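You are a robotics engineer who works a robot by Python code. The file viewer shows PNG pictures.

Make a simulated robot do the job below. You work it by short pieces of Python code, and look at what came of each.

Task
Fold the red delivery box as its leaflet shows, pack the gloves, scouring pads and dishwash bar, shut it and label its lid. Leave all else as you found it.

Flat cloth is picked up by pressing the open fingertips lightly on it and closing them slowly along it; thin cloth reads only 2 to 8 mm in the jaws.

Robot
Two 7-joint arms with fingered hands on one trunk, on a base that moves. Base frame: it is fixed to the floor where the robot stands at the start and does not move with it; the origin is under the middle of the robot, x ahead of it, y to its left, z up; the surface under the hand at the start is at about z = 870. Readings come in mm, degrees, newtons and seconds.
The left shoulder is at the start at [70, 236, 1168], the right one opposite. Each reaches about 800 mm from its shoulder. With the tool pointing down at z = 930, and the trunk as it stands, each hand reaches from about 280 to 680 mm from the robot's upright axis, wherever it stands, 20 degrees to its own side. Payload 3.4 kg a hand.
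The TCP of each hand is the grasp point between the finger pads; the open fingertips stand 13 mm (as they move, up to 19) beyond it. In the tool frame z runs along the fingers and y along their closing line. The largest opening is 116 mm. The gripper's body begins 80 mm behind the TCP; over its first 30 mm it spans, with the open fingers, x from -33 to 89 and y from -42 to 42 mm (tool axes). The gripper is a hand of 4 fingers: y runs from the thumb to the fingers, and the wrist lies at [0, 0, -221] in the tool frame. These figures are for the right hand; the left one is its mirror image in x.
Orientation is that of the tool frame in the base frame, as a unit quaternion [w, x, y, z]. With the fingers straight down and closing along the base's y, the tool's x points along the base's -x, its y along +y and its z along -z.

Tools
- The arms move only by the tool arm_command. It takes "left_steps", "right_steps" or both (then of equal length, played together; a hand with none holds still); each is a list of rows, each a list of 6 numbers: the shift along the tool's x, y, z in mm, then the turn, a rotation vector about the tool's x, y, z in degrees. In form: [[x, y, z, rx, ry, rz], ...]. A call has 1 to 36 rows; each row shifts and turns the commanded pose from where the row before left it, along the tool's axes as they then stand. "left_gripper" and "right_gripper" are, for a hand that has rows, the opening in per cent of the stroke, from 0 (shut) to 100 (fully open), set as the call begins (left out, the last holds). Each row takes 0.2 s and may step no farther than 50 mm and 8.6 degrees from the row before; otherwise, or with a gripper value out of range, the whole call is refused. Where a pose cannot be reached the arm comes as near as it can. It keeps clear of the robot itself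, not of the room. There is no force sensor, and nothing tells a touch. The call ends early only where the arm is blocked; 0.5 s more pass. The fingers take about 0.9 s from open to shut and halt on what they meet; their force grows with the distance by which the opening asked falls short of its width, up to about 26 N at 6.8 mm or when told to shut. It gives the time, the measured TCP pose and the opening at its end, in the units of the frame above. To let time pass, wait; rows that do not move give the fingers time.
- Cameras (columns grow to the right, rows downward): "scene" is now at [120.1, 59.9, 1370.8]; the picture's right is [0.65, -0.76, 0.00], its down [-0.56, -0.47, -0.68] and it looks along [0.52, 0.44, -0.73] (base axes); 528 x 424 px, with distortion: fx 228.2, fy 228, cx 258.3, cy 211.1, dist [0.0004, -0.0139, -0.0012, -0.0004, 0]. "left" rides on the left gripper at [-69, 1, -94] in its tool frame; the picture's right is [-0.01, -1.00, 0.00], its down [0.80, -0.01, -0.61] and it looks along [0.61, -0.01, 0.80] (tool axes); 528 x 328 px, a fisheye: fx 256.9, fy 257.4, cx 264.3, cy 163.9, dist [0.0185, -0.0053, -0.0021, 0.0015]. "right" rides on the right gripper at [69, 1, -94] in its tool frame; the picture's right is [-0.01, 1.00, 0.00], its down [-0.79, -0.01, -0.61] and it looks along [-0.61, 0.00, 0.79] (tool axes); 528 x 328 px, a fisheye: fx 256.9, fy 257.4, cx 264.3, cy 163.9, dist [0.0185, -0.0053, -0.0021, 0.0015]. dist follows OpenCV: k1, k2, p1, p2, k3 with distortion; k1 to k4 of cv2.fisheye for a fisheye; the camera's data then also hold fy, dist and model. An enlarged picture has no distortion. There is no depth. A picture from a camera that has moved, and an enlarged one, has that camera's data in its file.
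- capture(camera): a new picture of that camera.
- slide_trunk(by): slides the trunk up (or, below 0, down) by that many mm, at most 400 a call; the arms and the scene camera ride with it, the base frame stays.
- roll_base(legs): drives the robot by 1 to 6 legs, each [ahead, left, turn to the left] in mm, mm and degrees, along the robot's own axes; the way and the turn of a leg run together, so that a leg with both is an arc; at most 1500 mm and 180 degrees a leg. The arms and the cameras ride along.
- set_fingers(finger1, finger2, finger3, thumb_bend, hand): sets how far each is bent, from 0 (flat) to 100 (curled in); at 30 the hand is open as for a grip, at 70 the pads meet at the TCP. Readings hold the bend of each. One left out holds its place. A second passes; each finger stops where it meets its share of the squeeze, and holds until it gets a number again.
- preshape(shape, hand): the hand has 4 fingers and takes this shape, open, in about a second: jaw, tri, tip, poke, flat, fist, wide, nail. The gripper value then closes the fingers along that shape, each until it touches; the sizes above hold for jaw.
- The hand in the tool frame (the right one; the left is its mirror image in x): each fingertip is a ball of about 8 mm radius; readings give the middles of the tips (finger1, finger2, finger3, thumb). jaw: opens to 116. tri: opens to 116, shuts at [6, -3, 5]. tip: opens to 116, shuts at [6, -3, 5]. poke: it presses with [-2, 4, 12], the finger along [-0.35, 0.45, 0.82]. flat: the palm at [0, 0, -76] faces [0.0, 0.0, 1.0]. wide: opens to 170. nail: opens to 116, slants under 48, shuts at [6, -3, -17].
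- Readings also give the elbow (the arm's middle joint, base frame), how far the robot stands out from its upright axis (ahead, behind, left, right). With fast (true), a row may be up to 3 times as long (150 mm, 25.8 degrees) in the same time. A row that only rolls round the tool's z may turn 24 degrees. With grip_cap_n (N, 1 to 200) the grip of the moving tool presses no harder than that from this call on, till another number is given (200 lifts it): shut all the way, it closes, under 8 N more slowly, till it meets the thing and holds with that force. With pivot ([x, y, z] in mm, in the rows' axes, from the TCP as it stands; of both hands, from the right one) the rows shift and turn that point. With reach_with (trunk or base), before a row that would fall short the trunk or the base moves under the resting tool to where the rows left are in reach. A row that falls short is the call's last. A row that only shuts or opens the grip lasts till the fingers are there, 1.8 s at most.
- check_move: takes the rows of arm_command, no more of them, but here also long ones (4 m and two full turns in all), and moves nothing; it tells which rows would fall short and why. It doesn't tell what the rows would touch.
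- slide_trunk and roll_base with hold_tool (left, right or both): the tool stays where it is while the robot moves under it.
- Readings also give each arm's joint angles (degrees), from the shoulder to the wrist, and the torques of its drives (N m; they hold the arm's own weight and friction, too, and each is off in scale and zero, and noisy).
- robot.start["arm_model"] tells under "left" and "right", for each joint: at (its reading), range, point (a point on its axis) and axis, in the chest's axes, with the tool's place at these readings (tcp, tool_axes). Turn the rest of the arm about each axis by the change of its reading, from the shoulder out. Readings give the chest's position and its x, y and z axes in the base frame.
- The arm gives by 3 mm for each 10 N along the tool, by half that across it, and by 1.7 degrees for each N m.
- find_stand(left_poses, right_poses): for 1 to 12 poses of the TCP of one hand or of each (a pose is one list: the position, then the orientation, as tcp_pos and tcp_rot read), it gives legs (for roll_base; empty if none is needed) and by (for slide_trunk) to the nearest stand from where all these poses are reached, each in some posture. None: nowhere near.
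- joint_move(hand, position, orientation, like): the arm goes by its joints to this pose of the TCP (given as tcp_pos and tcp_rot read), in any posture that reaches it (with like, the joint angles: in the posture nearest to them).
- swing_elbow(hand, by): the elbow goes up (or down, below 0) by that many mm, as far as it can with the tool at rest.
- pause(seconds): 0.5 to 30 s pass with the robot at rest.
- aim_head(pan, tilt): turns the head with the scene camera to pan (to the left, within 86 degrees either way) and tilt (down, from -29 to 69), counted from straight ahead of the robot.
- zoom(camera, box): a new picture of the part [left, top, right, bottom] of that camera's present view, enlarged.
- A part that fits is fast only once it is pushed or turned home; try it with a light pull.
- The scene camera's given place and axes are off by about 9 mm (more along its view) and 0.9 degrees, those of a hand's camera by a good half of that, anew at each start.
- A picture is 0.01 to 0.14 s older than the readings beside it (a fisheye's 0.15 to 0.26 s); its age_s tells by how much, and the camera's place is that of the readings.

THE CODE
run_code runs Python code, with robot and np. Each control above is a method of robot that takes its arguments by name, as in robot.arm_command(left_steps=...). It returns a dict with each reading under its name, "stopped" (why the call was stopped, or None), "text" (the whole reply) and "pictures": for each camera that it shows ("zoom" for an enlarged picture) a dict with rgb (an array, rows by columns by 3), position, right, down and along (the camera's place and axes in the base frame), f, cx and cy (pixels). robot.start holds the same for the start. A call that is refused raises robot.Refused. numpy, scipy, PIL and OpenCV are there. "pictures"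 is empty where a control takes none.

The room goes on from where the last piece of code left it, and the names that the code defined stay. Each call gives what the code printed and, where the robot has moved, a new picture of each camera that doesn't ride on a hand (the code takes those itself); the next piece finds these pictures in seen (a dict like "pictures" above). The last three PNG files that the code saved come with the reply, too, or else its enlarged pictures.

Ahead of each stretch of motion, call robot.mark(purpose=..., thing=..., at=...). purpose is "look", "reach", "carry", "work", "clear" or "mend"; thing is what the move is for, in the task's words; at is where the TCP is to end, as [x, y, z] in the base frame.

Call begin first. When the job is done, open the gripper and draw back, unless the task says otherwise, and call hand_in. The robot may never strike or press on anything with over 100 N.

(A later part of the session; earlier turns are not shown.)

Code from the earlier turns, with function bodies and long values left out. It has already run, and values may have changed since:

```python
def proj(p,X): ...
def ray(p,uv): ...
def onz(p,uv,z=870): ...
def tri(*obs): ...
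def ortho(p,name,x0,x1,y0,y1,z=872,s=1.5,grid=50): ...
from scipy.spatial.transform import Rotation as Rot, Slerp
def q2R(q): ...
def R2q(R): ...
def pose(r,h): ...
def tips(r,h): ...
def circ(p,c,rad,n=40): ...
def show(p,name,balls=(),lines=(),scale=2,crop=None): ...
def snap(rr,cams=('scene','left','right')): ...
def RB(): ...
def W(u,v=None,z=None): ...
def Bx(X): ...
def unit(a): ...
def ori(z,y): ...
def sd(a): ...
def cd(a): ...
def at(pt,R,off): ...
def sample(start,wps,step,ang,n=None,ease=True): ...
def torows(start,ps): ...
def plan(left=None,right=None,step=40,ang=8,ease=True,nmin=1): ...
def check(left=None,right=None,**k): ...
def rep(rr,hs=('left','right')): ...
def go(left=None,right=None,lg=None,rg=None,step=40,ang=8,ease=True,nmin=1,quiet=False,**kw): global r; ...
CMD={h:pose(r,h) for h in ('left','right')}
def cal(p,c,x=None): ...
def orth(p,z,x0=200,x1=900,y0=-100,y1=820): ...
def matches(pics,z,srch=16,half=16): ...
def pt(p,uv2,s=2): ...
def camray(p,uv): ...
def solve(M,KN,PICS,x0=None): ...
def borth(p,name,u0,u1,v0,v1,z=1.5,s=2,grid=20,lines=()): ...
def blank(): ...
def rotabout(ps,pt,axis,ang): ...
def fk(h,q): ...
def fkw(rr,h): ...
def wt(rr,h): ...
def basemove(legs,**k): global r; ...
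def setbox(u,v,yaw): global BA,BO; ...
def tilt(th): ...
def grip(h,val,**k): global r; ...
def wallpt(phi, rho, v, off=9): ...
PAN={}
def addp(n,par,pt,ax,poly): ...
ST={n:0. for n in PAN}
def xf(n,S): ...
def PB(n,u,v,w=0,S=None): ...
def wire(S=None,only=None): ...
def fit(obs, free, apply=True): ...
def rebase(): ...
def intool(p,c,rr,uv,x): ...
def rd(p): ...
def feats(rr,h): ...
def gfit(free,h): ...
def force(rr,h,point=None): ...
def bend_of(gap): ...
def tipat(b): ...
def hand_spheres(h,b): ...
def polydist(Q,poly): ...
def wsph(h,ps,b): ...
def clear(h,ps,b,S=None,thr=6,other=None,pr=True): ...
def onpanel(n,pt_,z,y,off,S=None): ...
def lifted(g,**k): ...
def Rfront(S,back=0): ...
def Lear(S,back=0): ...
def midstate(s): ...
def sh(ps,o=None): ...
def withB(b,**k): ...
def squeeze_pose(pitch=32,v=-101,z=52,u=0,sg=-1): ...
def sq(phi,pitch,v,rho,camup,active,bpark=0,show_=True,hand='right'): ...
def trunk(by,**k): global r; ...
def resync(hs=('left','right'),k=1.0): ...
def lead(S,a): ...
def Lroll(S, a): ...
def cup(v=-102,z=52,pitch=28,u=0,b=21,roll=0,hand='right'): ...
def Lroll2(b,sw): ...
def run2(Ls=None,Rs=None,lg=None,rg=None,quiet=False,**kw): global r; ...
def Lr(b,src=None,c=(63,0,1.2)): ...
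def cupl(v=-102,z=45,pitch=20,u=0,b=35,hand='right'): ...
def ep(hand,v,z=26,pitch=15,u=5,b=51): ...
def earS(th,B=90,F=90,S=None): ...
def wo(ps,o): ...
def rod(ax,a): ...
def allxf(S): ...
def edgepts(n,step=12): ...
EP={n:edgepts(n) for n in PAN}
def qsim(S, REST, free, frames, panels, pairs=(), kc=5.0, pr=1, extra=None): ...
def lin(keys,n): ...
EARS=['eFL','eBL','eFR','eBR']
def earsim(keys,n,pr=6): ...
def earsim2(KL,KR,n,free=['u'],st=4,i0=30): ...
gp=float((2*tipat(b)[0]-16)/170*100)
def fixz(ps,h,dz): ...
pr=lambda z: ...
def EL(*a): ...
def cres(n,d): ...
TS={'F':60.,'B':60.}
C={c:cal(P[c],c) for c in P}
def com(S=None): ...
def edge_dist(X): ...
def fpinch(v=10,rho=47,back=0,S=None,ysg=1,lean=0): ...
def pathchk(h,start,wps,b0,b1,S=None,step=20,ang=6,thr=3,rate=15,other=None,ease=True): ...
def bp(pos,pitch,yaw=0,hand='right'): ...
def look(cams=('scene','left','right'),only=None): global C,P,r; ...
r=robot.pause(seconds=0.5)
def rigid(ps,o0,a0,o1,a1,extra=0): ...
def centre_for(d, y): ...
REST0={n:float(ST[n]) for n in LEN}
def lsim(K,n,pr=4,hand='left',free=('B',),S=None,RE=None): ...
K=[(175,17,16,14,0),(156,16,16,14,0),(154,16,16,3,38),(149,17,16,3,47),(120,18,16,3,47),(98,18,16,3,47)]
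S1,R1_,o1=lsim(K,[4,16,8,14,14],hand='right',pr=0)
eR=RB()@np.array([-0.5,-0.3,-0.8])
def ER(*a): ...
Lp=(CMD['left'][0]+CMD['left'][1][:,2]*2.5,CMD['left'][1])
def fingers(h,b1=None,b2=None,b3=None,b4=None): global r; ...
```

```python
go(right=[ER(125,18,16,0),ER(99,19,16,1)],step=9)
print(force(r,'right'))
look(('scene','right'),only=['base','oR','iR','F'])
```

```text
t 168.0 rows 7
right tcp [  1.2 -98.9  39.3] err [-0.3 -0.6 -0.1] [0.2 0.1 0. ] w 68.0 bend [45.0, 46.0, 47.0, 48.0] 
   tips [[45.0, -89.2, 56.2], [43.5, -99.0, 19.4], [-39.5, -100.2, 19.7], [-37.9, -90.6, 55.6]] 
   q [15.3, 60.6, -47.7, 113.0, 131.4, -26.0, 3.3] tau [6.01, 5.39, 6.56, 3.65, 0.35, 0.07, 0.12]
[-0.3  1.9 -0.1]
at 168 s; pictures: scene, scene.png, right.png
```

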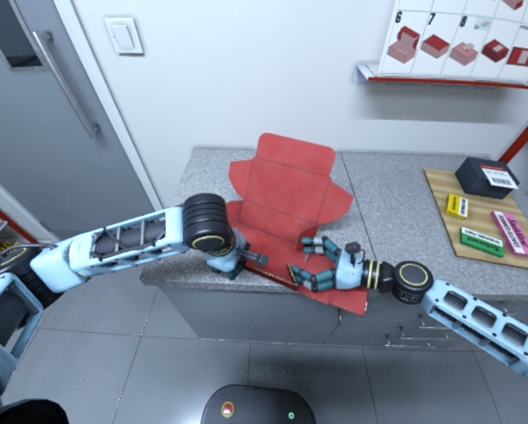

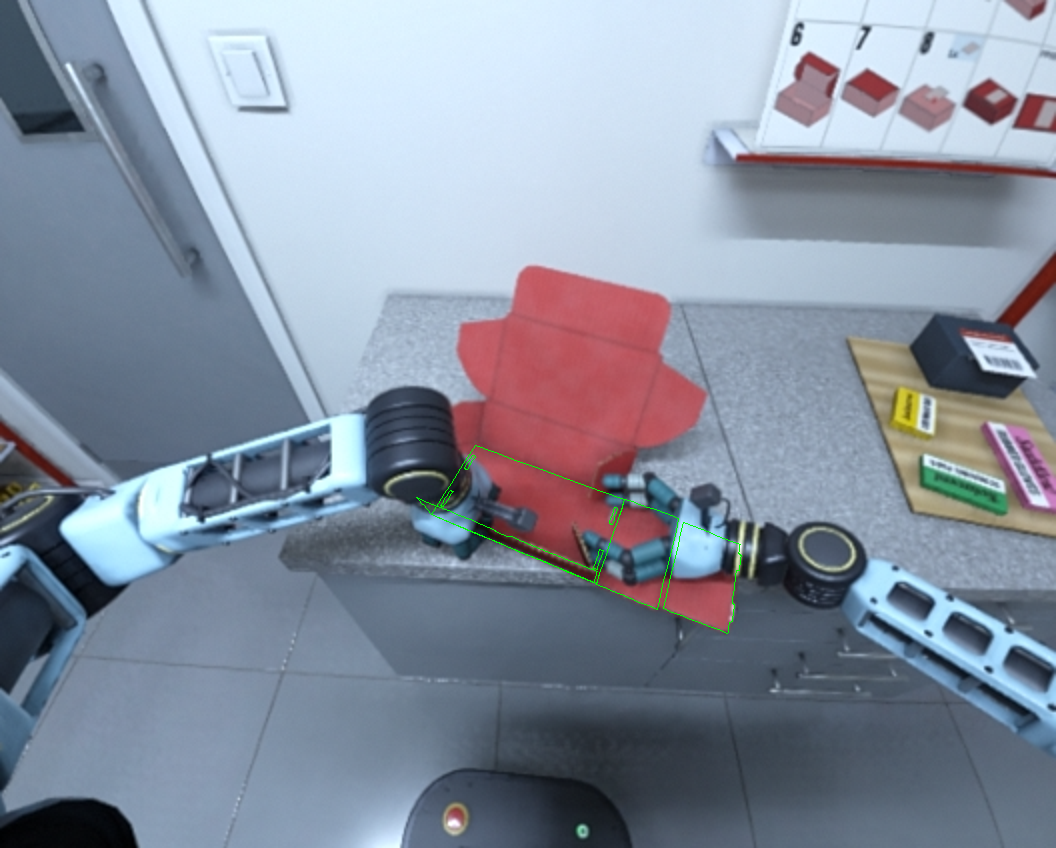

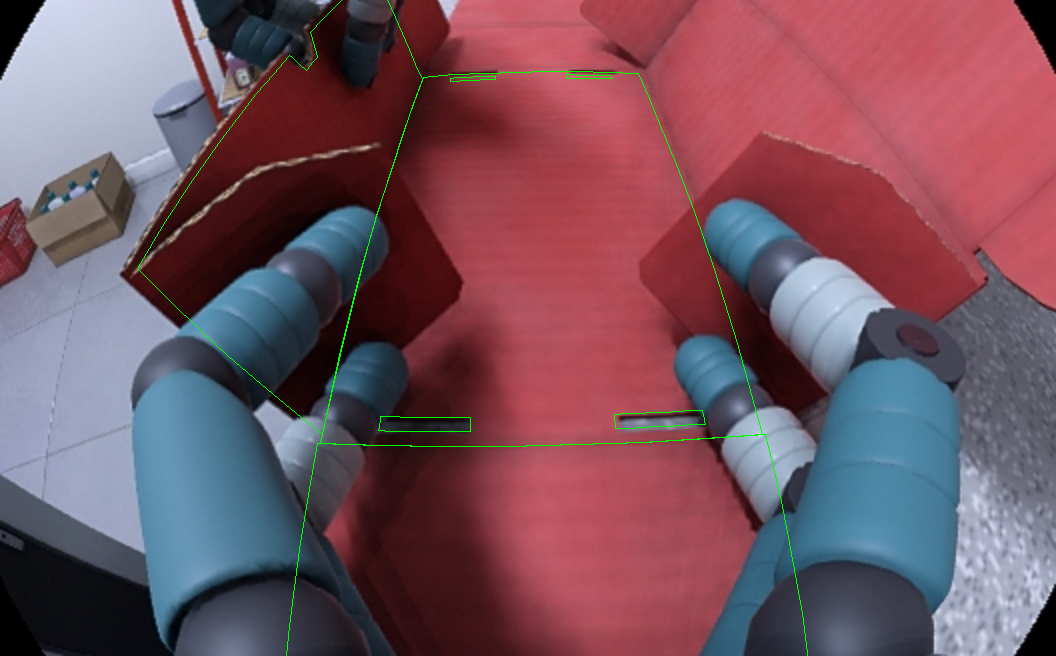

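```python
S0=dict(ST); ST.update(eFR=125,eBR=125)
obs=[(C['right'],(424,425),2,'base',-33,-106.2),(C['right'],(660,421),2,'base',33,-106.2),
(C['right'],(123,274),2,'F',-135,-110),(C['right'],(379,146),2,'eFR',-118,-169),(C['right'],(462,281),2,'eFR',-70,-169),(C['right'],(986,283),2,'B',135,-110),(C['right'],(763,133),2,'eBR',118,-169),(C['right'],(641,261),2,'eBR',70,-169)]
fit(obs,['u','v','F','B','eFR','eBR'],apply=False); ST.update(S0)
def sp(v,z,p,u=0,b=54,hand='right',yaw=0):
    # outer (lower) pair's middle at distance v from the centre, height z; pitch p down; camera toward the robot
    sg=1 if hand=='right' else -1
    zt=np.array([0,sg*cd(p),-sd(p)]); x=np.array([-sg*1.,0,0]); y=np.cross(zt,x)
    R=RB()@Rot.from_euler('z',yaw,degrees=True).as_matrix()@np.stack([x,y,zt],1); ty,tz=tipat(b)
    return at([u,-sg*v,z],R,[0,-ty,tz])
print((RB().T@sp(245,-10,20)[1]).round(2),(RB().T@sp(245,-10,20,hand='left')[1]).round(2))
def grid(n,step=7):
    q=np.array(PAN[n]['poly'],float); g=np.array([(a,b,0) for a in np.arange(q[:,0].min(),q[:,0].max(),step) for b in np.arange(q[:,1].min(),q[:,1].max(),step)])
    return np.vstack([g[polydist(g,PAN[n]['poly'])<1e-6],edgepts(n,6)])
GP={n:grid(n) for n in EARS}
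def side_extra(sd_):
    def ex(S):
        T=allxf(S); res=[]
        for e in ('eF'+sd_,'eB'+sd_):
            X=GP[e]@T[e][0].T+T[e][1]
            for n,deep in (('o'+sd_,14),('s'+sd_,5),('i'+sd_,3)):
                Q=(X-T[n][1])@T[n][0]; q=np.array(PAN[n]['poly'],float); lo,hi=q.min(0),q.max(0)
                ins=np.clip(np.minimum(Q[:,:2]-lo,hi-Q[:,:2]).min(1)+0.5,0,1)
                pen=np.maximum(0,2.2-Q[:,2])*ins*(Q[:,2]>-deep); res.append(np.sqrt(np.sum(pen**2)*3+1e-12))
        n='i'+sd_; X=EP[n]@T[n][0].T+T[n][1]; inb=(abs(X[:,1])<103)
        res.append(np.sqrt(np.sum((np.maximum(0,2.3-X[:,2])*inb)**2)*3+1e-12))
        return np.array(res)
    return ex
def arcp(al,rho=137,off=9.1): return 113+rho*cd(al)+off*sd(al),1.2+rho*sd(al)-off*cd(al)
def wsim(K,n,S,RE,hand='right',free=('B',),pr=4):
    s='R' if hand=='right' else 'L'; e=['eF'+s,'eB'+s]; w=['o'+s,'s'+s,'i'+s]
    fr=[[(hand,sp(a[0],a[1],a[2],a[3],a[4],hand),a[4])] for a in lin(K,n)]
    return qsim(S,RE,list(free)+e+w,fr,['F','B','f'+s,'lid']+e+w,[(x,'floor') for x in e],pr=pr,extra=side_extra(s))
Sx=dict(ST); Sx.update(eFR=65,eBR=64); RE=dict(REST0); RE.update(eFR=65,eBR=64)
K=[(*arcp(0),20,-38,54)]+[(*arcp(a),p,u,54) for a,p,u in ((15,20,-30),(30,17,-15),(45,13,0),(60,8,0),(75,2,0),(90,-3,0))]+[(122.5,58,-3,0,54),(122.5,58,20,0,54),(122.5,55,45,0,54),(122.5,50,70,0,54),(122.5,42,90,0,54),(122.5,35,90,0,62),(122.5,32,90,0,68)]
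S1,R1_,o1=wsim(K,[5]*6+[14,12,14,14,10,8,8],Sx,RE,pr=4)
```

```text
{'u': 0.5, 'v': -0.6, 'F': 72.1, 'B': 59.8, 'eFR': 130.4, 'eBR': 128.9} res [0.4 0.5 0.9 0.7 0.3 2.3 0.7 0.2]
[[-1.    0.    0.  ]
 [-0.    0.34  0.94]
 [ 0.    0.94 -0.34]] [[ 1.   -0.   -0.  ]
 [ 0.   -0.34 -0.94]
 [ 0.    0.94 -0.34]]
0 {'B': 61, 'eFR': 65, 'eBR': 64, 'oR': 0, 'sR': 0, 'iR': 0} {}
4 {'B': 61, 'eFR': 65, 'eBR': 64, 'oR': 9, 'sR': 4, 'iR': 4} {'r:tip3/iR': 0.2, 'r:tip4/iR': 0.2}
8 {'B': 61, 'eFR': 65, 'eBR': 64, 'oR': 17, 'sR': 8, 'iR': 7} {'r:tip3/iR': 0.3, 'r:tip4/iR': 0.3}
12 {'B': 61, 'eFR': 65, 'eBR': 64, 'oR': 26, 'sR': 11, 'iR': 10} {'r:tip3/iR': 0.4, 'r:tip4/iR': 0.4}
16 {'B': 61, 'eFR': 67, 'eBR': 64, 'oR': 35, 'sR': 15, 'iR': 13} {'r:tip3/iR': 0.5, 'r:tip4/iR': 0.5}
20 {'B': 61, 'eFR': 72, 'eBR': 64, 'oR': 43, 'sR': 19, 'iR': 17} {'r:tip3/iR': 0.6, 'r:tip4/iR': 0.6}
24 {'B': 60, 'eFR': 75, 'eBR': 65, 'oR': 50, 'sR': 24, 'iR': 21} {'r:tip3/iR': 0.6, 'r:tip4/iR': 0.6}
28 {'B': 61, 'eFR': 73, 'eBR': 64, 'oR': 45, 'sR': 36, 'iR': 31} {'r:fin3/iR': 0.8, 'r:fin4/iR': 0.8}
32 {'B': 61, 'eFR': 66, 'eBR': 64, 'oR': 34, 'sR': 47, 'iR': 41} {'r:fin3/iR': 1.0, 'r:fin4/iR': 1.0}
36 {'B': 61, 'eFR': 66, 'eBR': 64, 'oR': 33, 'sR': 57, 'iR': 48} {'r:tip3/iR': 1.0, 'r:tip4/iR': 1.0}
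40 {'B': 78, 'eFR': 77, 'eBR': 81, 'oR': 27, 'sR': 75, 'iR': 48} {'r:tip3/iR': 6.0, 'r:fin3/iR': 15.3, 'r:tip4/iR': 6.0, 'r:fin4/iR': 15.3}
44 {'B': 60, 'eFR': 86, 'eBR': 81, 'oR': 6, 'sR': 90, 'iR': 57} {'r:tip4/eFR': 1.1, 'r:tip3/eBR': 1.2, 'r:fin3/iR': 2.5, 'r:fin4/iR': 2.5}
48 {'B': 57, 'eFR': 87, 'eBR': 86, 'oR': 13, 'sR': 83, 'iR': 62} {'r:fin3/iR': 1.4, 'r:fin4/iR': 1.4}
52 {'B': 57, 'eFR': 87, 'eBR': 86, 'oR': 15, 'sR': 68, 'iR': 77} {'r:tip3/iR': 1.2, 'r:tip4/iR': 1.2}
56 {'B': 57, 'eFR': 87, 'eBR': 86, 'oR': 15, 'sR': 68, 'iR': 77} {'r:tip3/iR': 1.2, 'r:tip4/iR': 1.2}
60 {'B': 59, 'eFR': 87, 'eBR': 86, 'oR': 15, 'sR': 68, 'iR': 77} {'r:tip3/iR': 1.2, 'r:tip4/iR': 1.2}
64 {'B': 60, 'eFR': 87, 'eBR': 87, 'oR': 15, 'sR': 68, 'iR': 78} {'r:tip3/iR': 1.2, 'r:tip4/iR': 1.2}
68 {'B': 61, 'eFR': 87, 'eBR': 87, 'oR': 15, 'sR': 68, 'iR': 79} {'r:tip3/iR': 1.3, 'r:tip4/iR': 1.3}
72 {'B': 63, 'eFR': 87, 'eBR': 87, 'oR': 15, 'sR': 69, 'iR': 79} {'r:tip3/iR': 1.8, 'r:tip4/iR': 1.8}
76 {'B': 64, 'eFR': 88, 'eBR': 87, 'oR': 15, 'sR': 68, 'iR': 82} {'r:tip3/iR': 1.3, 'r:tip4/iR': 1.3}
80 {'B': 65, 'eFR': 88, 'eBR': 88, 'oR': 15, 'sR': 67, 'iR': 83} {'r:tip3/iR': 1.6, 'r:tip4/iR': 1.6}
84 {'B': 61, 'eFR': 89, 'eBR': 88, 'oR': 15, 'sR': 68, 'iR': 84} {'r:tip3/iR': 1.2, 'r:tip4/iR': 1.2}
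88 {'B': 65, 'eFR': 89, 'eBR': 89, 'oR': 14, 'sR': 68, 'iR': 86} {'r:tip3/iR': 1.4, 'r:tip4/iR': 1.4}
92 {'B': 62, 'eFR': 90, 'eBR': 90, 'oR': 15, 'sR': 68, 'iR': 89} {'r:tip3/iR': 1.3, 'r:tip4/iR': 1.3}
96 {'B': 61, 'eFR': 89, 'eBR': 89, 'oR': 14, 'sR': 67, 'iR': 94} {'r:tip3/iR': 1.2, 'r:tip4/iR': 1.2}
100 {'B': 61, 'eFR': 90, 'eBR': 90, 'oR': 14, 'sR': 64, 'iR': 99} {'r:tip3/iR': 1.1, 'r:tip4/iR': 1.1}
104 {'B': 61, 'eFR': 90, 'eBR': 90, 'oR': 14, 'sR': 64, 'iR': 102} {'r:tip3/iR': 1.1, 'r:tip4/iR': 1.1}
108 {'B': 61, 'eFR': 90, 'eBR': 90, 'oR': 14, 'sR': 63, 'iR': 104} {'r:tip3/iR': 1.1, 'r:tip4/iR': 1.1}
110 {'B': 62, 'eFR': 90, 'eBR': 90, 'oR': 14, 'sR': 63, 'iR': 104} {'r:tip3/iR': 1.1, 'r:tip4/iR': 1.1}
at 168 s; pictures: none, as the robot has not moved
```

```python
K=[(243,-88,3,-38,54),(238,-20,3,-38,54),(222,28,5,-34,54),(190,42,3,-15,54),(160,50,0,0,54),(138,55,0,0,54),(123,57,3,0,54),(123,57,25,0,54),(123,55,48,0,54),(123,50,70,0,54),(123,42,90,0,54),(123,35,90,0,62),(123,32,90,0,67)]
N=[14,12,10,10,8,6,12,14,14,12,8,8]
for ts in (6,15,50):
    for n in ('oR','sR','iR','oL','sL','iL'): TS[n]=ts
    S1,R1_,o1=wsim(K,N,Sx,RE,pr=0); print('TS',ts)
    for i in np.cumsum(N): print(' ',i,{k:int(round(o1[i][0][k])) for k in ['B','eFR','eBR','oR','sR','iR']},{k[2:]:float(v) for k,v in o1[i][1].items() if '2' in k or '3' in k or 'iR' not in k})
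```

```text
TS 6
  14 {'B': 61, 'eFR': 65, 'eBR': 64, 'oR': 18, 'sR': 6, 'iR': 5} {'fin2/iR': 0.5}
  26 {'B': 61, 'eFR': 69, 'eBR': 64, 'oR': 38, 'sR': 7, 'iR': 6} {'tip2/iR': 0.6}
  36 {'B': 59, 'eFR': 76, 'eBR': 67, 'oR': 53, 'sR': 8, 'iR': 7} {'tip2/iR': 0.7}
  46 {'B': 57, 'eFR': 81, 'eBR': 74, 'oR': 66, 'sR': 8, 'iR': 7} {'tip2/iR': 0.8}
  54 {'B': 58, 'eFR': 85, 'eBR': 81, 'oR': 77, 'sR': 8, 'iR': 7} {'tip2/iR': 0.8}
  60 {'B': 61, 'eFR': 89, 'eBR': 88, 'oR': 89, 'sR': 4, 'iR': 3} {'tip3/oR': 1.8, 'tip4/oR': 1.8}
  72 {'B': 63, 'eFR': 89, 'eBR': 90, 'oR': 90, 'sR': 22, 'iR': 15} {'tip2/iR': 1.6}
  86 {'B': 66, 'eFR': 89, 'eBR': 91, 'oR': 89, 'sR': 44, 'iR': 32} {'tip3/oR': 1.4, 'tip4/oR': 1.4, 'tip2/iR': 1.8}
  100 {'B': 66, 'eFR': 89, 'eBR': 89, 'oR': 88, 'sR': 41, 'iR': 71} {'tip3/oR': 2.3, 'tip4/oR': 2.3, 'tip2/iR': 1.5}
  112 {'B': 66, 'eFR': 88, 'eBR': 88, 'oR': 88, 'sR': 36, 'iR': 100} {'tip3/oR': 2.3, 'tip4/oR': 2.3, 'tip2/iR': 1.2}
  120 {'B': 70, 'eFR': 89, 'eBR': 88, 'oR': 89, 'sR': 41, 'iR': 119} {'tip2/iR': 1.6}
  128 {'B': 76, 'eFR': 89, 'eBR': 89, 'oR': 89, 'sR': 50, 'iR': 128} {'tip2/iR': 2.1}
TS 15
  14 {'B': 61, 'eFR': 65, 'eBR': 64, 'oR': 17, 'sR': 8, 'iR': 7} {'tip2/iR': 0.2, 'fin2/iR': 0.1}
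  26 {'B': 61, 'eFR': 65, 'eBR': 64, 'oR': 33, 'sR': 13, 'iR': 12} {'tip2/iR': 0.4}
  36 {'B': 61, 'eFR': 73, 'eBR': 64, 'oR': 45, 'sR': 18, 'iR': 15} {'tip2/iR': 0.6}
  46 {'B': 58, 'eFR': 78, 'eBR': 69, 'oR': 56, 'sR': 21, 'iR': 18} {'tip2/iR': 0.8}
  54 {'B': 58, 'eFR': 84, 'eBR': 79, 'oR': 74, 'sR': 13, 'iR': 11} {'tip3/oR': 1.3, 'tip4/oR': 1.3, 'tip2/iR': 0.2}
  60 {'B': 61, 'eFR': 89, 'eBR': 88, 'oR': 89, 'sR': 11, 'iR': 9} {'tip3/oR': 1.8, 'tip4/oR': 1.8}
  72 {'B': 64, 'eFR': 89, 'eBR': 89, 'oR': 89, 'sR': 21, 'iR': 18} {'tip3/oR': 0.6, 'tip4/oR': 0.6, 'tip2/iR': 1.0}
  86 {'B': 65, 'eFR': 89, 'eBR': 90, 'oR': 89, 'sR': 40, 'iR': 37} {'tip3/oR': 1.3, 'tip4/oR': 1.3, 'tip2/iR': 1.5}
  100 {'B': 68, 'eFR': 89, 'eBR': 89, 'oR': 88, 'sR': 43, 'iR': 69} {'tip3/oR': 2.7, 'tip4/oR': 2.7, 'tip2/iR': 1.4}
  112 {'B': 70, 'eFR': 88, 'eBR': 88, 'oR': 88, 'sR': 44, 'iR': 92} {'tip3/oR': 2.4, 'tip4/oR': 2.4, 'tip2/iR': 1.1}
  120 {'B': 74, 'eFR': 88, 'eBR': 88, 'oR': 88, 'sR': 49, 'iR': 112} {'tip3/oR': 0.3, 'tip4/oR': 0.3, 'tip2/iR': 1.5}
  128 {'B': 77, 'eFR': 89, 'eBR': 89, 'oR': 89, 'sR': 53, 'iR': 125} {'tip2/iR': 2.1}
TS 50
  14 {'B': 61, 'eFR': 65, 'eBR': 64, 'oR': 16, 'sR': 8, 'iR': 7} {}
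  26 {'B': 61, 'eFR': 65, 'eBR': 64, 'oR': 31, 'sR': 16, 'iR': 14} {'tip2/iR': 0.2}
  36 {'B': 61, 'eFR': 68, 'eBR': 64, 'oR': 37, 'sR': 25, 'iR': 23} {'tip2/iR': 0.3}
  46 {'B': 59, 'eFR': 77, 'eBR': 67, 'oR': 54, 'sR': 23, 'iR': 21} {'tip3/oR': 0.4, 'tip4/oR': 0.4, 'tip2/iR': 0.2}
  54 {'B': 58, 'eFR': 84, 'eBR': 79, 'oR': 74, 'sR': 15, 'iR': 13} {'tip3/oR': 1.2, 'tip4/oR': 1.2}
  60 {'B': 62, 'eFR': 89, 'eBR': 88, 'oR': 89, 'sR': 14, 'iR': 13} {'tip3/oR': 1.6, 'tip4/oR': 1.6}
  72 {'B': 64, 'eFR': 89, 'eBR': 89, 'oR': 89, 'sR': 21, 'iR': 20} {'tip3/oR': 1.5, 'tip4/oR': 1.5, 'tip2/iR': 0.2}
  86 {'B': 65, 'eFR': 89, 'eBR': 90, 'oR': 89, 'sR': 37, 'iR': 40} {'tip3/oR': 1.6, 'tip4/oR': 1.6, 'tip2/iR': 0.7}
  100 {'B': 69, 'eFR': 89, 'eBR': 89, 'oR': 88, 'sR': 46, 'iR': 66} {'tip3/oR': 2.7, 'tip4/oR': 2.7, 'tip2/iR': 0.9}
  112 {'B': 74, 'eFR': 88, 'eBR': 88, 'oR': 88, 'sR': 54, 'iR': 83} {'tip3/oR': 2.9, 'tip4/oR': 2.9, 'tip2/iR': 0.8}
  120 {'B': 76, 'eFR': 88, 'eBR': 88, 'oR': 88, 'sR': 59, 'iR': 101} {'tip3/oR': 1.2, 'tip4/oR': 1.2, 'tip2/iR': 1.2}
  128 {'B': 78, 'eFR': 89, 'eBR': 89, 'oR': 89, 'sR': 63, 'iR': 116} {'tip2/iR': 1.8}
at 168 s; pictures: none, as the robot has not moved
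```

```python
for n in ('oR','sR','iR','oL','sL','iL'): TS[n]=15
ST.update(eFR=65,eBR=64,F=74)
def mixR(A,B,f): return Slerp([0,1],Rot.from_matrix([A,B]))(f).as_matrix()
W1=ep('right',165,32,15,-3); W4=sp(283,-86,3,-39); W5=sp(243,-88,3,-38)
W2=(W(-28,-255,62),mixR(W1[1],W4[1],0.5)); W3=(W(-42,-298,-5),mixR(W1[1],W4[1],0.9))
pathchk('right',W1,[W2,W3,W4,W5],47,54,thr=15)
seq=[W1,W2,W3,W4,W5]+[sp(*k[:4],k[4]) for k in K[1:]]
def checkw(**kw):
    a={h+'_steps':torows(CMD[h],w) for h,w in kw.items()}; o=robot.check_move(**a); print(o['text'].split('\n')[0]); return o
o=checkw(right=seq)
Lh=('left',pose(r,'left'),70)
for k in K[3:]: print(k,clear('right',sp(*k[:4],k[4]),k[4],thr=25,other=Lh,pr=False).get(('cam','otherhand')),{a:b for a,b in clear('right',sp(*k[:4],k[4]),k[4],thr=25,other=Lh,pr=False).items() if a[1] in('otherhand','lid','fR','tuck')})
```

```text
right 22 rows {'tip4/eFR': (12.8, 0.5), 'tip1/eBR': (13.2, 0.5), 'fin3/iR': (-0.8, 11.0), 'tip3/iR': (-5.7, 11.5), 'tip4/iR': (5.5, 12.5), 'fin4/iR': (10.2, 12.5), 'tip2/iR': (10.7, 17.0), 'tip1/iR': (12.5, 17.0), 'fin1/iR': (4.4, 22.0), 'fin2/iR': (3.2, 22.0), 'tip2/counter': (8.9, 22.0), 'fin2/counter': (10.5, 22.0), 'tip3/counter': (10.0, 22.0), 'fin3/counter': (11.7, 22.0)}
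every row is in reach
(190, 42, 3, -15, 54) None {}
(160, 50, 0, 0, 54) None {}
(138, 55, 0, 0, 54) None {}
(123, 57, 3, 0, 54) None {}
(123, 57, 25, 0, 54) None {}
(123, 55, 48, 0, 54) None {}
(123, 50, 70, 0, 54) None {}
(123, 42, 90, 0, 54) 24.4 {('cam', 'otherhand'): 24.4}
(123, 35, 90, 0, 62) None {}
(123, 32, 90, 0, 67) None {}
at 168 s; pictures: scene
```

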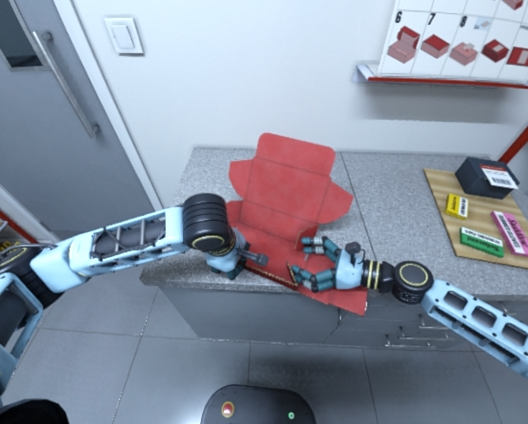

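```python
W2=(W(-28,-278,68),mixR(W1[1],W4[1],0.55)); W3=(W(-43,-300,5),mixR(W1[1],W4[1],0.9)); W4=sp(290,-88,3,-40); W5=sp(246,-92,3,-39)
bad=pathchk('right',W1,[W2,W3,W4,W5],47,54,thr=12)
if min(v[0] for v in bad.values())>3:
    robot.mark(purpose='reach',thing='right side wall of the red delivery box',at=[float(x) for x in W5[0]])
    go(right=[W1],step=24,quiet=True,ease=False)
    go(right=[W2,W3,W4,W5],rg=27,step=32,ang=8)
    look(('scene','right'))
```

```text
right 23 rows {'tip3/iR': (11.6, 12.5), 'fin2/iR': (7.8, 23.0), 'fin1/iR': (9.1, 23.0), 'tip2/counter': (10.9, 23.0)}
t 173.5 rows 17
right tcp [ -39.2 -249.5  -62.6] err [-0.2 -0.2 -1.8] [ 0.2 -0.1  0.1] w 45.5 bend [54.0, 54.0, 54.0, 55.0] 
   tips [[-57.1, -243.2, -32.3], [-20.5, -243.0, -30.8], [-19.6, -245.1, -94.1], [-56.9, -245.6, -93.5]] 
   q [-23.3, 28.6, 4.7, 86.2, 123.8, -77.1, -114.4] tau [2.0, 5.1, 4.34, 4.04, 0.65, -0.2, 0.2]
at 174 s; pictures: scene, scene.png, right.png
```

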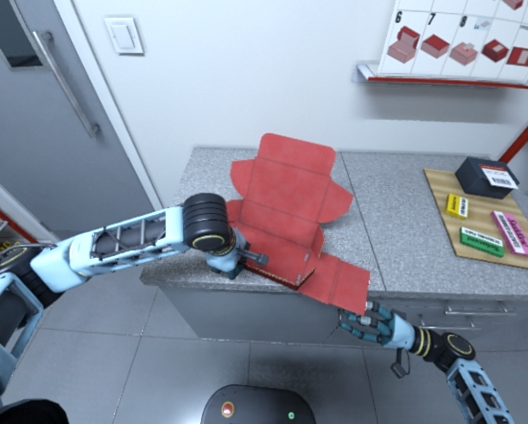

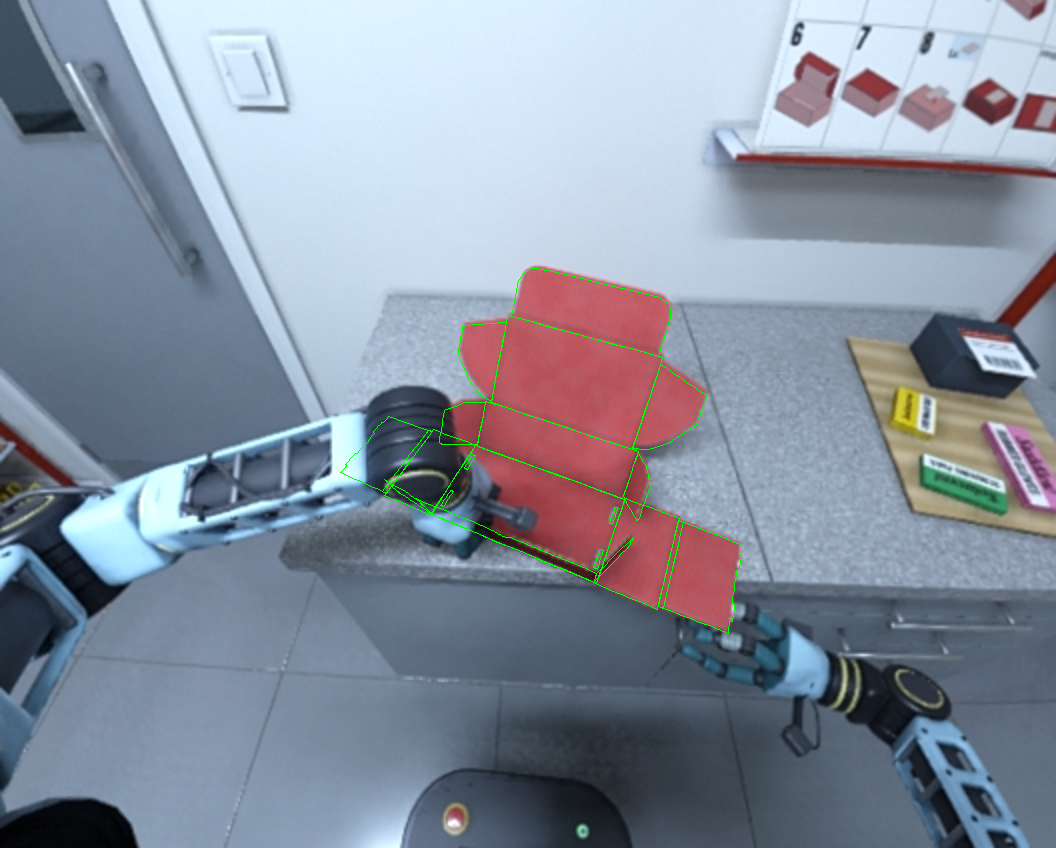

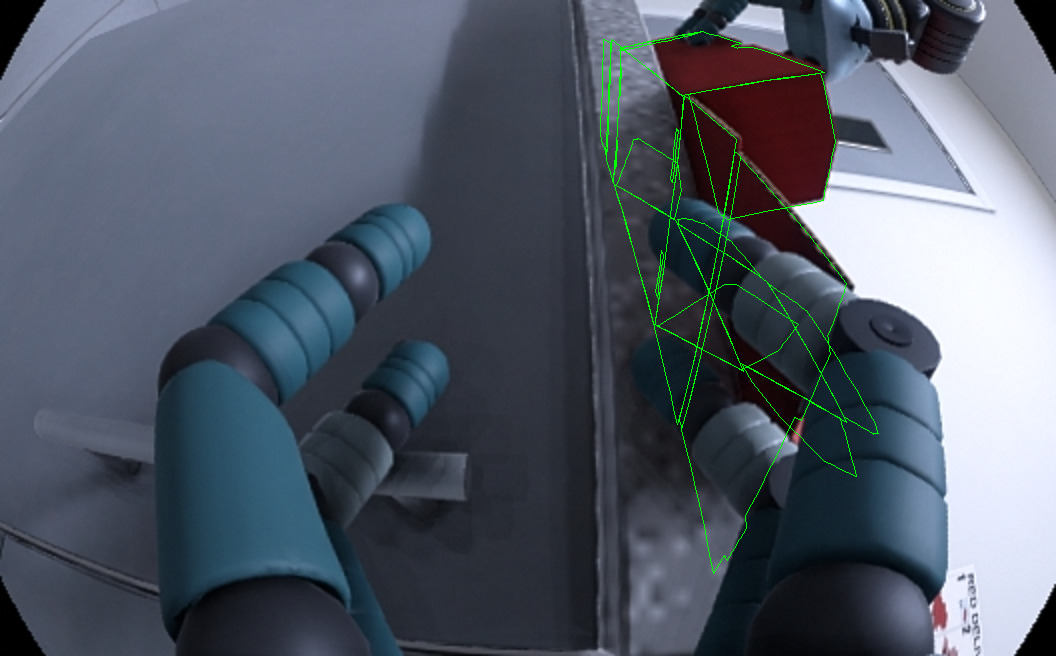

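```python
robot.mark(purpose='work',thing='right side wall of the red delivery box',at=[float(x) for x in sp(123,57,3)[0]])
go(right=[sp(*k[:4],k[4]) for k in [(240,-20,3,-38,54),(222,28,5,-34,54),(190,42,3,-15,54),(160,50,0,-3,54),(146,54,0,0,54)]],step=18)
print(force(r,'right'))
ST.update(oR=64,sR=16,iR=14,eFR=82,eBR=74)
look()
```

```text
t 176.9 rows 14
right tcp [-1.000e-01 -1.508e+02  8.310e+01] err [-0.1  0.2 -1.9] [-0.2 -0.   0.1] w 45.3 bend [54.0, 54.0, 54.0, 55.0] 
   tips [[-19.3, -147.6, 114.4], [18.5, -145.5, 115.2], [19.4, -144.9, 51.8], [-17.9, -145.5, 52.5]] 
   q [-16.1, 32.7, -0.6, 111.7, 119.7, -58.7, -87.6] tau [3.84, 4.25, 4.65, 4.59, 0.63, 0.21, 0.18]
[0.4 1.6 0.4]
at 177 s; pictures: scene, scene.png, left.png, right.png
```

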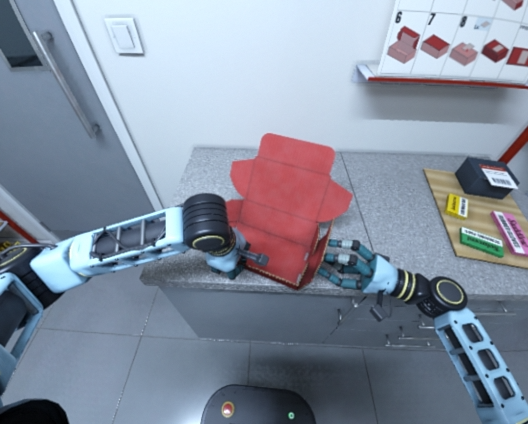

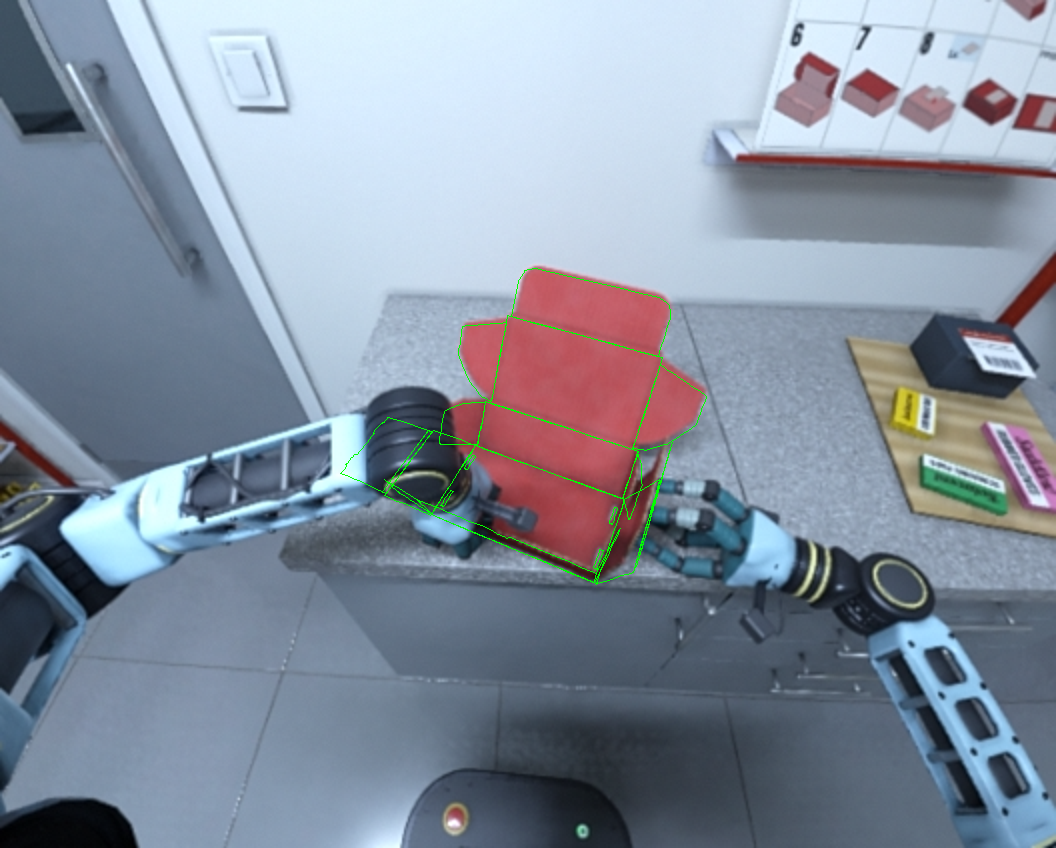

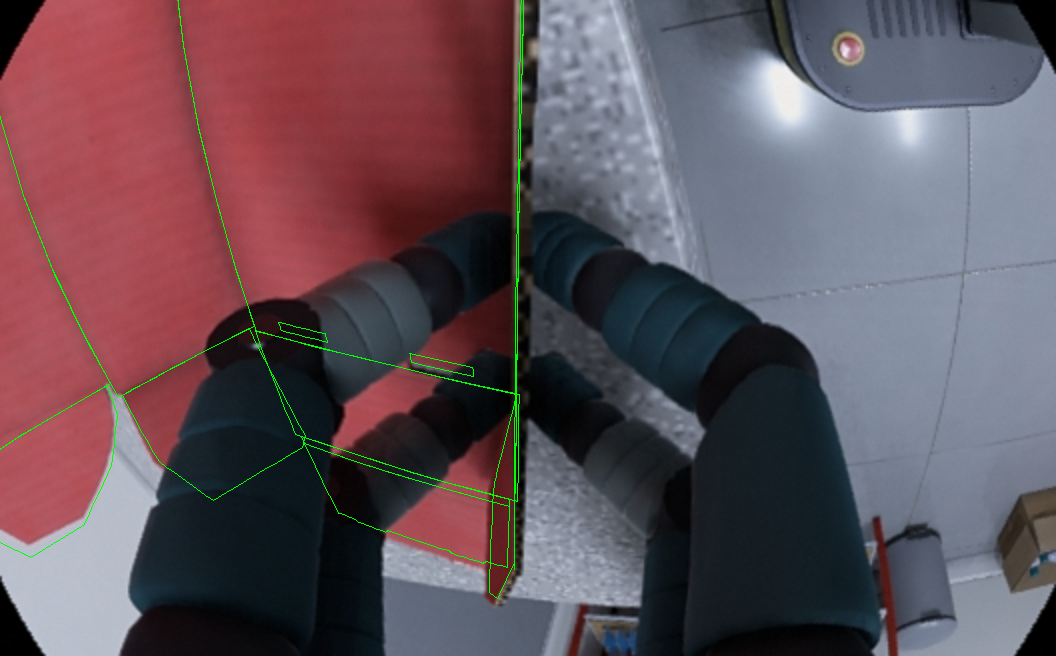

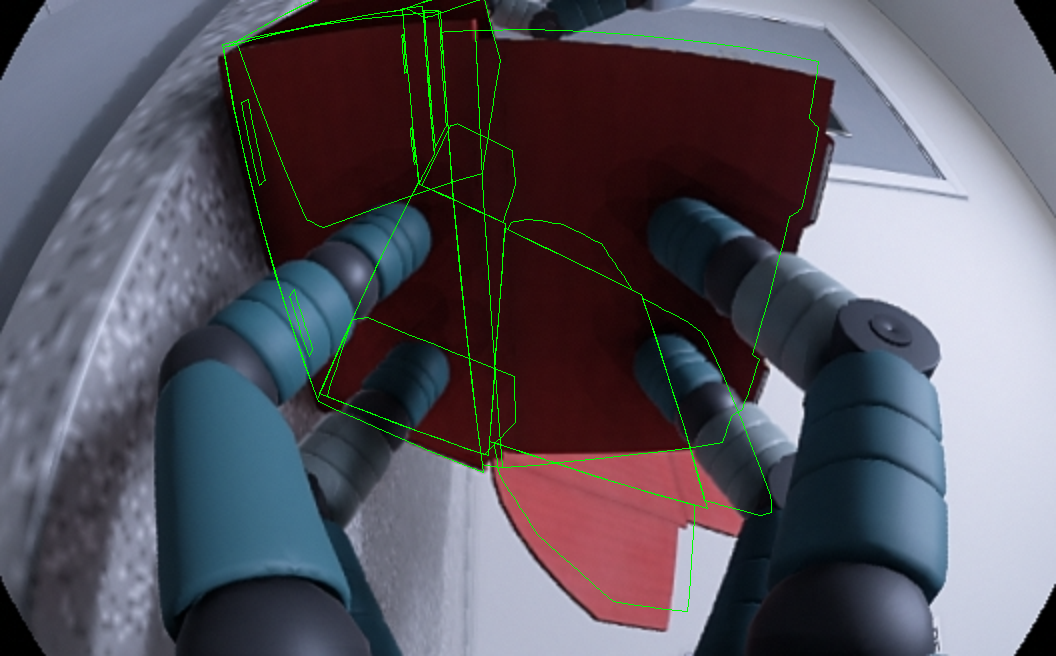

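```python
Lq=rotabout(CMD['left'],[-60,0,0],[0,1,0],11)
seq=[sp(135,57,0,0),sp(123,59,3,0),sp(123,59,25,0),sp(123,57,48,0),sp(123,52,70,0),sp(123,46,88,0)]
Rs=plan(right=seq,step=12,ang=6)['right']; n=len(Rs); Ls=sample(CMD['left'],[Lq],20,6,5,False); Ls=Ls+[Lq]*(n-5)
o=robot.check_move(left_steps=torows(CMD['left'],Ls),right_steps=torows(CMD['right'],Rs)); print(n,o['text'].split('\n')[0])
Sq=dict(ST); Sq.update(F=86)
for q in Rs[-6:]: print({a:b for a,b in clear('right',q,54,Sq,thr=25,other=('left',Lq,70),pr=False).items() if a[1] in('otherhand','lid','fR','tuck','F')})
if 'short' not in o['text']:
    run2(Ls=Ls,Rs=Rs)
    print(force(r,'right')); ST.update(F=85,oR=89,sR=50,iR=85,eFR=88,eBR=88,B=66)
    look()
```

```text
20 every row is in reach
{}
{}
{}
{}
{}
{}
STOPPED stopped in row 19 (right hand): the arm was blocked; the commanded pose is now the measured one
clock: 181.1
left_tcp_pos: [290.2, 520.2, 921.2]
left_tcp_rot: [0.031, 0.783, 0.621, 0.023]
left_width: 0.0
left_shape: wide
left_bend: [71.0, 71.0, 71.0, 70.0]
left_fingertips: [[-19.0, 5.7, 4.0], [19.1, 5.4, 4.0], [19.3, -6.8, 4.1], [-17.9, -6.8, 4.6]]
left_joint angles: [55.4, 31.8, -63.9, 114.0, 61.6, -103.6, 51.9]
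left_joint torques: [7.07, 0.94, 3.53, 1.58, -0.43, 0.2, 0.06]
left_elbow: [128.2, 781.1, 1067.3]
right_tcp_pos: [322.8, 369.2, 951.8]
right_tcp_rot: [0.021, 0.121, 0.984, 0.128]
right_width: 44.7
right_shape: wide
right_bend: [54.0, 54.0, 54.0, 54.0]
right_fingertips: [[18.7, 31.8, 6.8], [-19.3, 31.2, 6.2], [-19.5, -31.3, 5.9], [17.8, -30.6, 5.4]]
right_joint angles: [47.4, 32.3, -49.0, 115.3, 62.9, -100.9, -6.5]
right_joint torques: [7.86, 2.77, 4.62, 0.18, -0.97, -0.3, 0.18]
right_elbow: [183.0, 64.7, 1047.9]
left joints allow a turn about the tool's z of: [230.0, -130.0]
right joints allow a turn about the tool's z of: [180.0, -170.0]
trunk travel left (down, up): [-705.0, 235.0]
robot x, y, heading: [-112.9, 397.2, 5.9]
stands out: [475.0, 263.0, 427.0, 438.0]
chest position: [-111.6, 398.2, 1197.4]
chest axes: [[0.995, 0.1001, -0.0008], [-0.1001, 0.995, 0.0006], [0.0009, -0.0006, 1.0]]
head pan, tilt: [5.0, 47.9]
stopped in row 19 (right hand): the arm was blocked; the commanded pose is now the measured one
t 181.1 rows 20
left tcp [-65.2  45.5  50.2] err [-3.7  0.5  1.6] [-0.1 -0.5  0.6] w 0.0 bend [71.0, 71.0, 71.0, 70.0] 
   tips [[-59.0, 26.5, 46.7], [-59.7, 64.6, 46.6], [-71.8, 64.7, 45.5], [-71.4, 27.5, 45.1]] 
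   q [55.4, 31.8, -63.9, 114.0, 61.6, -103.6, 51.9] tau [7.07, 0.94, 3.53, 1.58, -0.43, 0.2, 0.06]
right tcp [  2.4 -93.4  80.8] err [ 2.4 -1.2 28.7] [12.9 -0.6 -0.3] w 44.7 bend [54.0, 54.0, 54.0, 54.0] 
   tips [[-16.1, -60.8, 82.2], [21.9, -61.8, 83.0], [21.9, -122.3, 67.3], [-15.4, -121.5, 67.5]] 
   q [47.4, 32.3, -49.0, 115.3, 62.9, -100.9, -6.5] tau [7.86, 2.77, 4.62, 0.18, -0.97, -0.3, 0.18]
[ 3.7 -0.4 -9.1]
at 181 s; pictures: scene, scene.png, left.png, right.png
```

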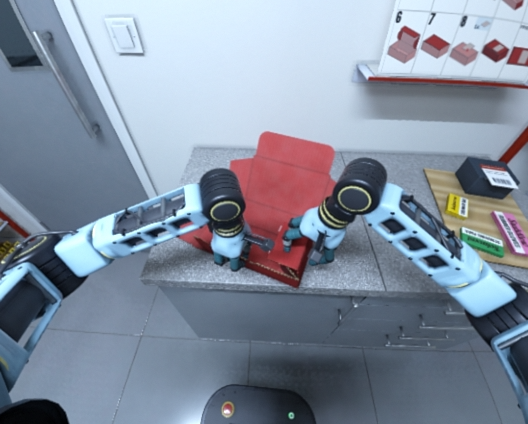

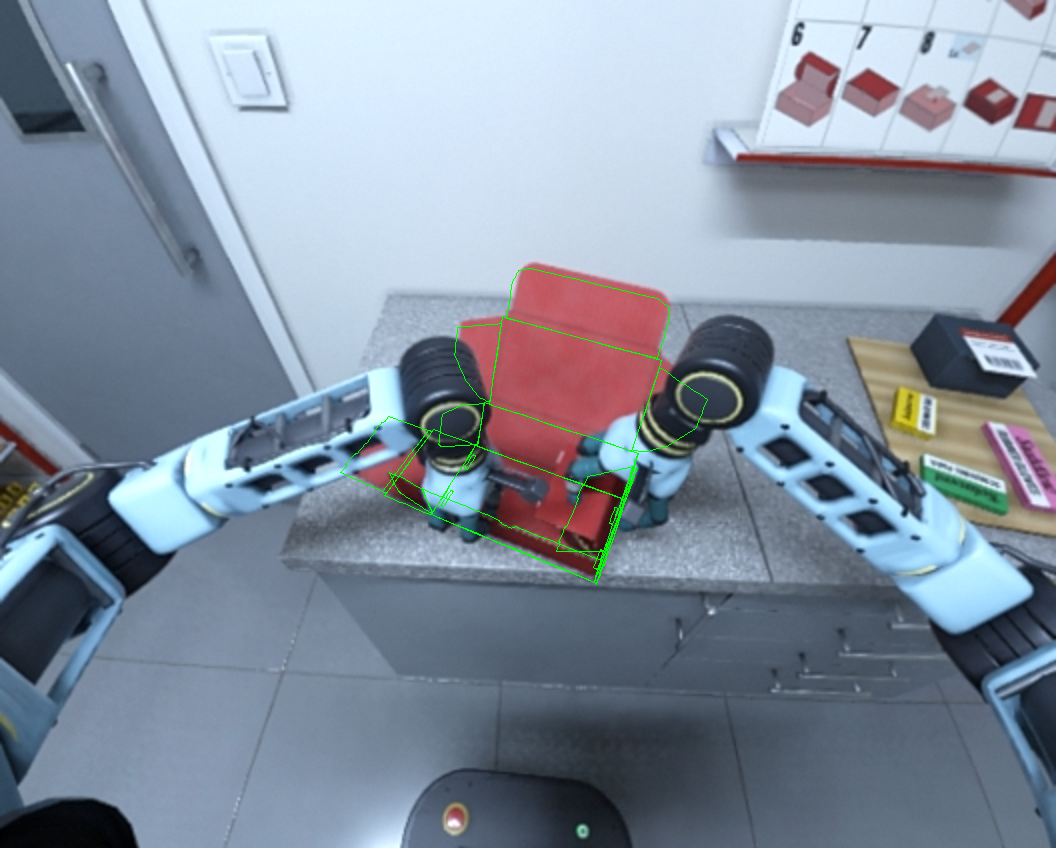

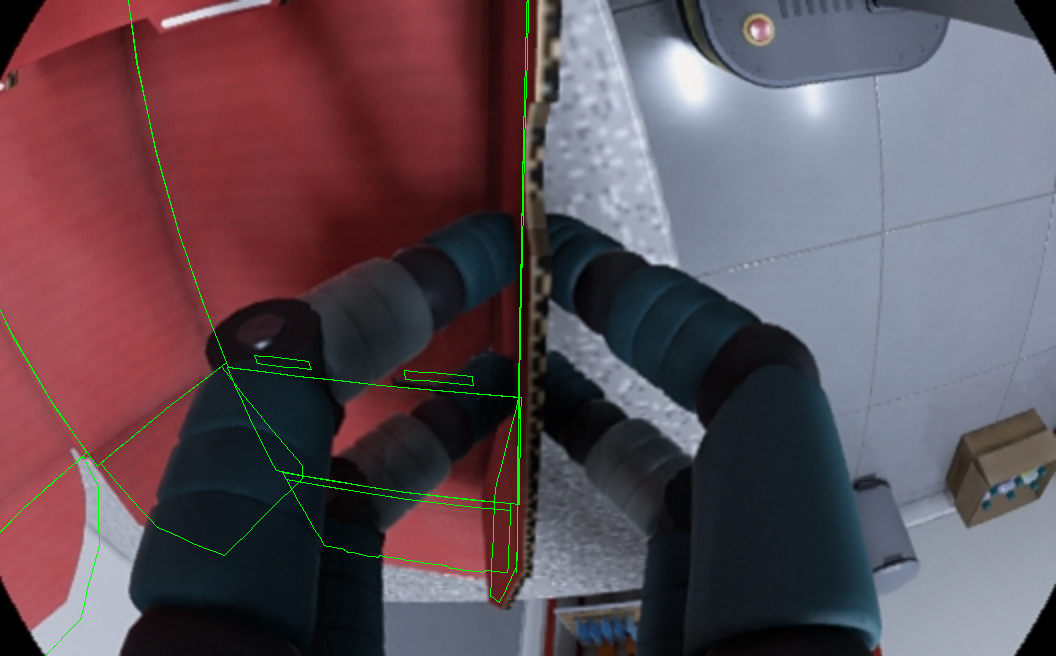

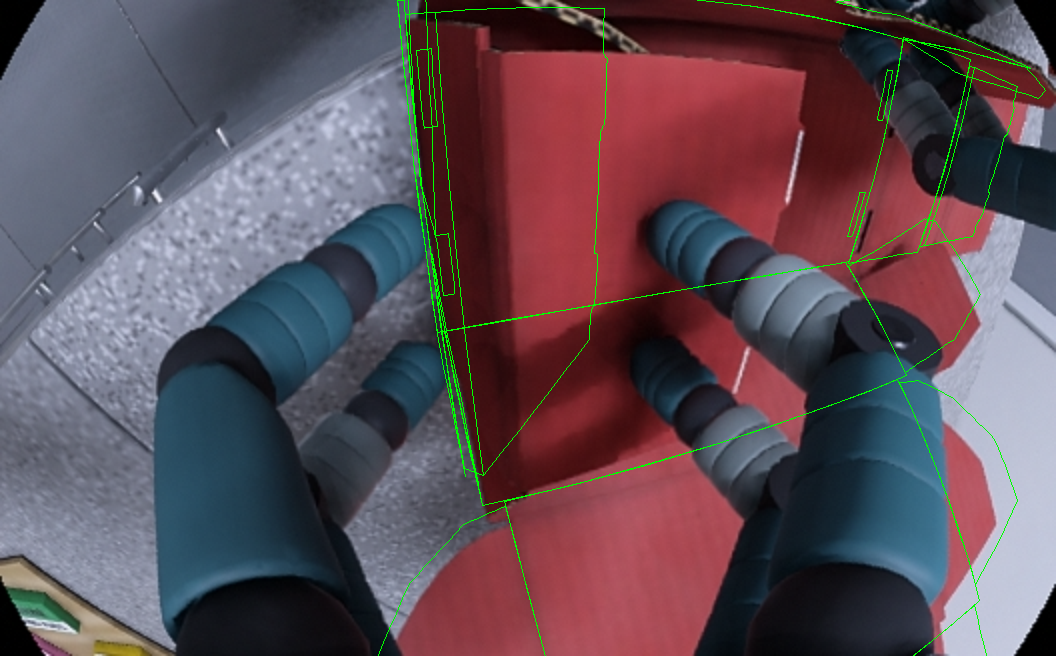

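```python
resync(('right',))
def zm(c,box,name,scale=2,lines=()):
    z=robot.zoom(camera=c,box=[int(x) for x in box])['pictures']['zoom']; zc=cal(z,c); show(zc,name,scale=scale,lines=lines); return zc
z1=zm('scene',[250,210,340,300],'z1.png'); z2=zm('right',[190,0,420,140],'z2.png'); z3=zm('right',[190,150,420,320],'z3.png')
```

```text
at 181 s; pictures: z1.png, z2.png, z3.png
```

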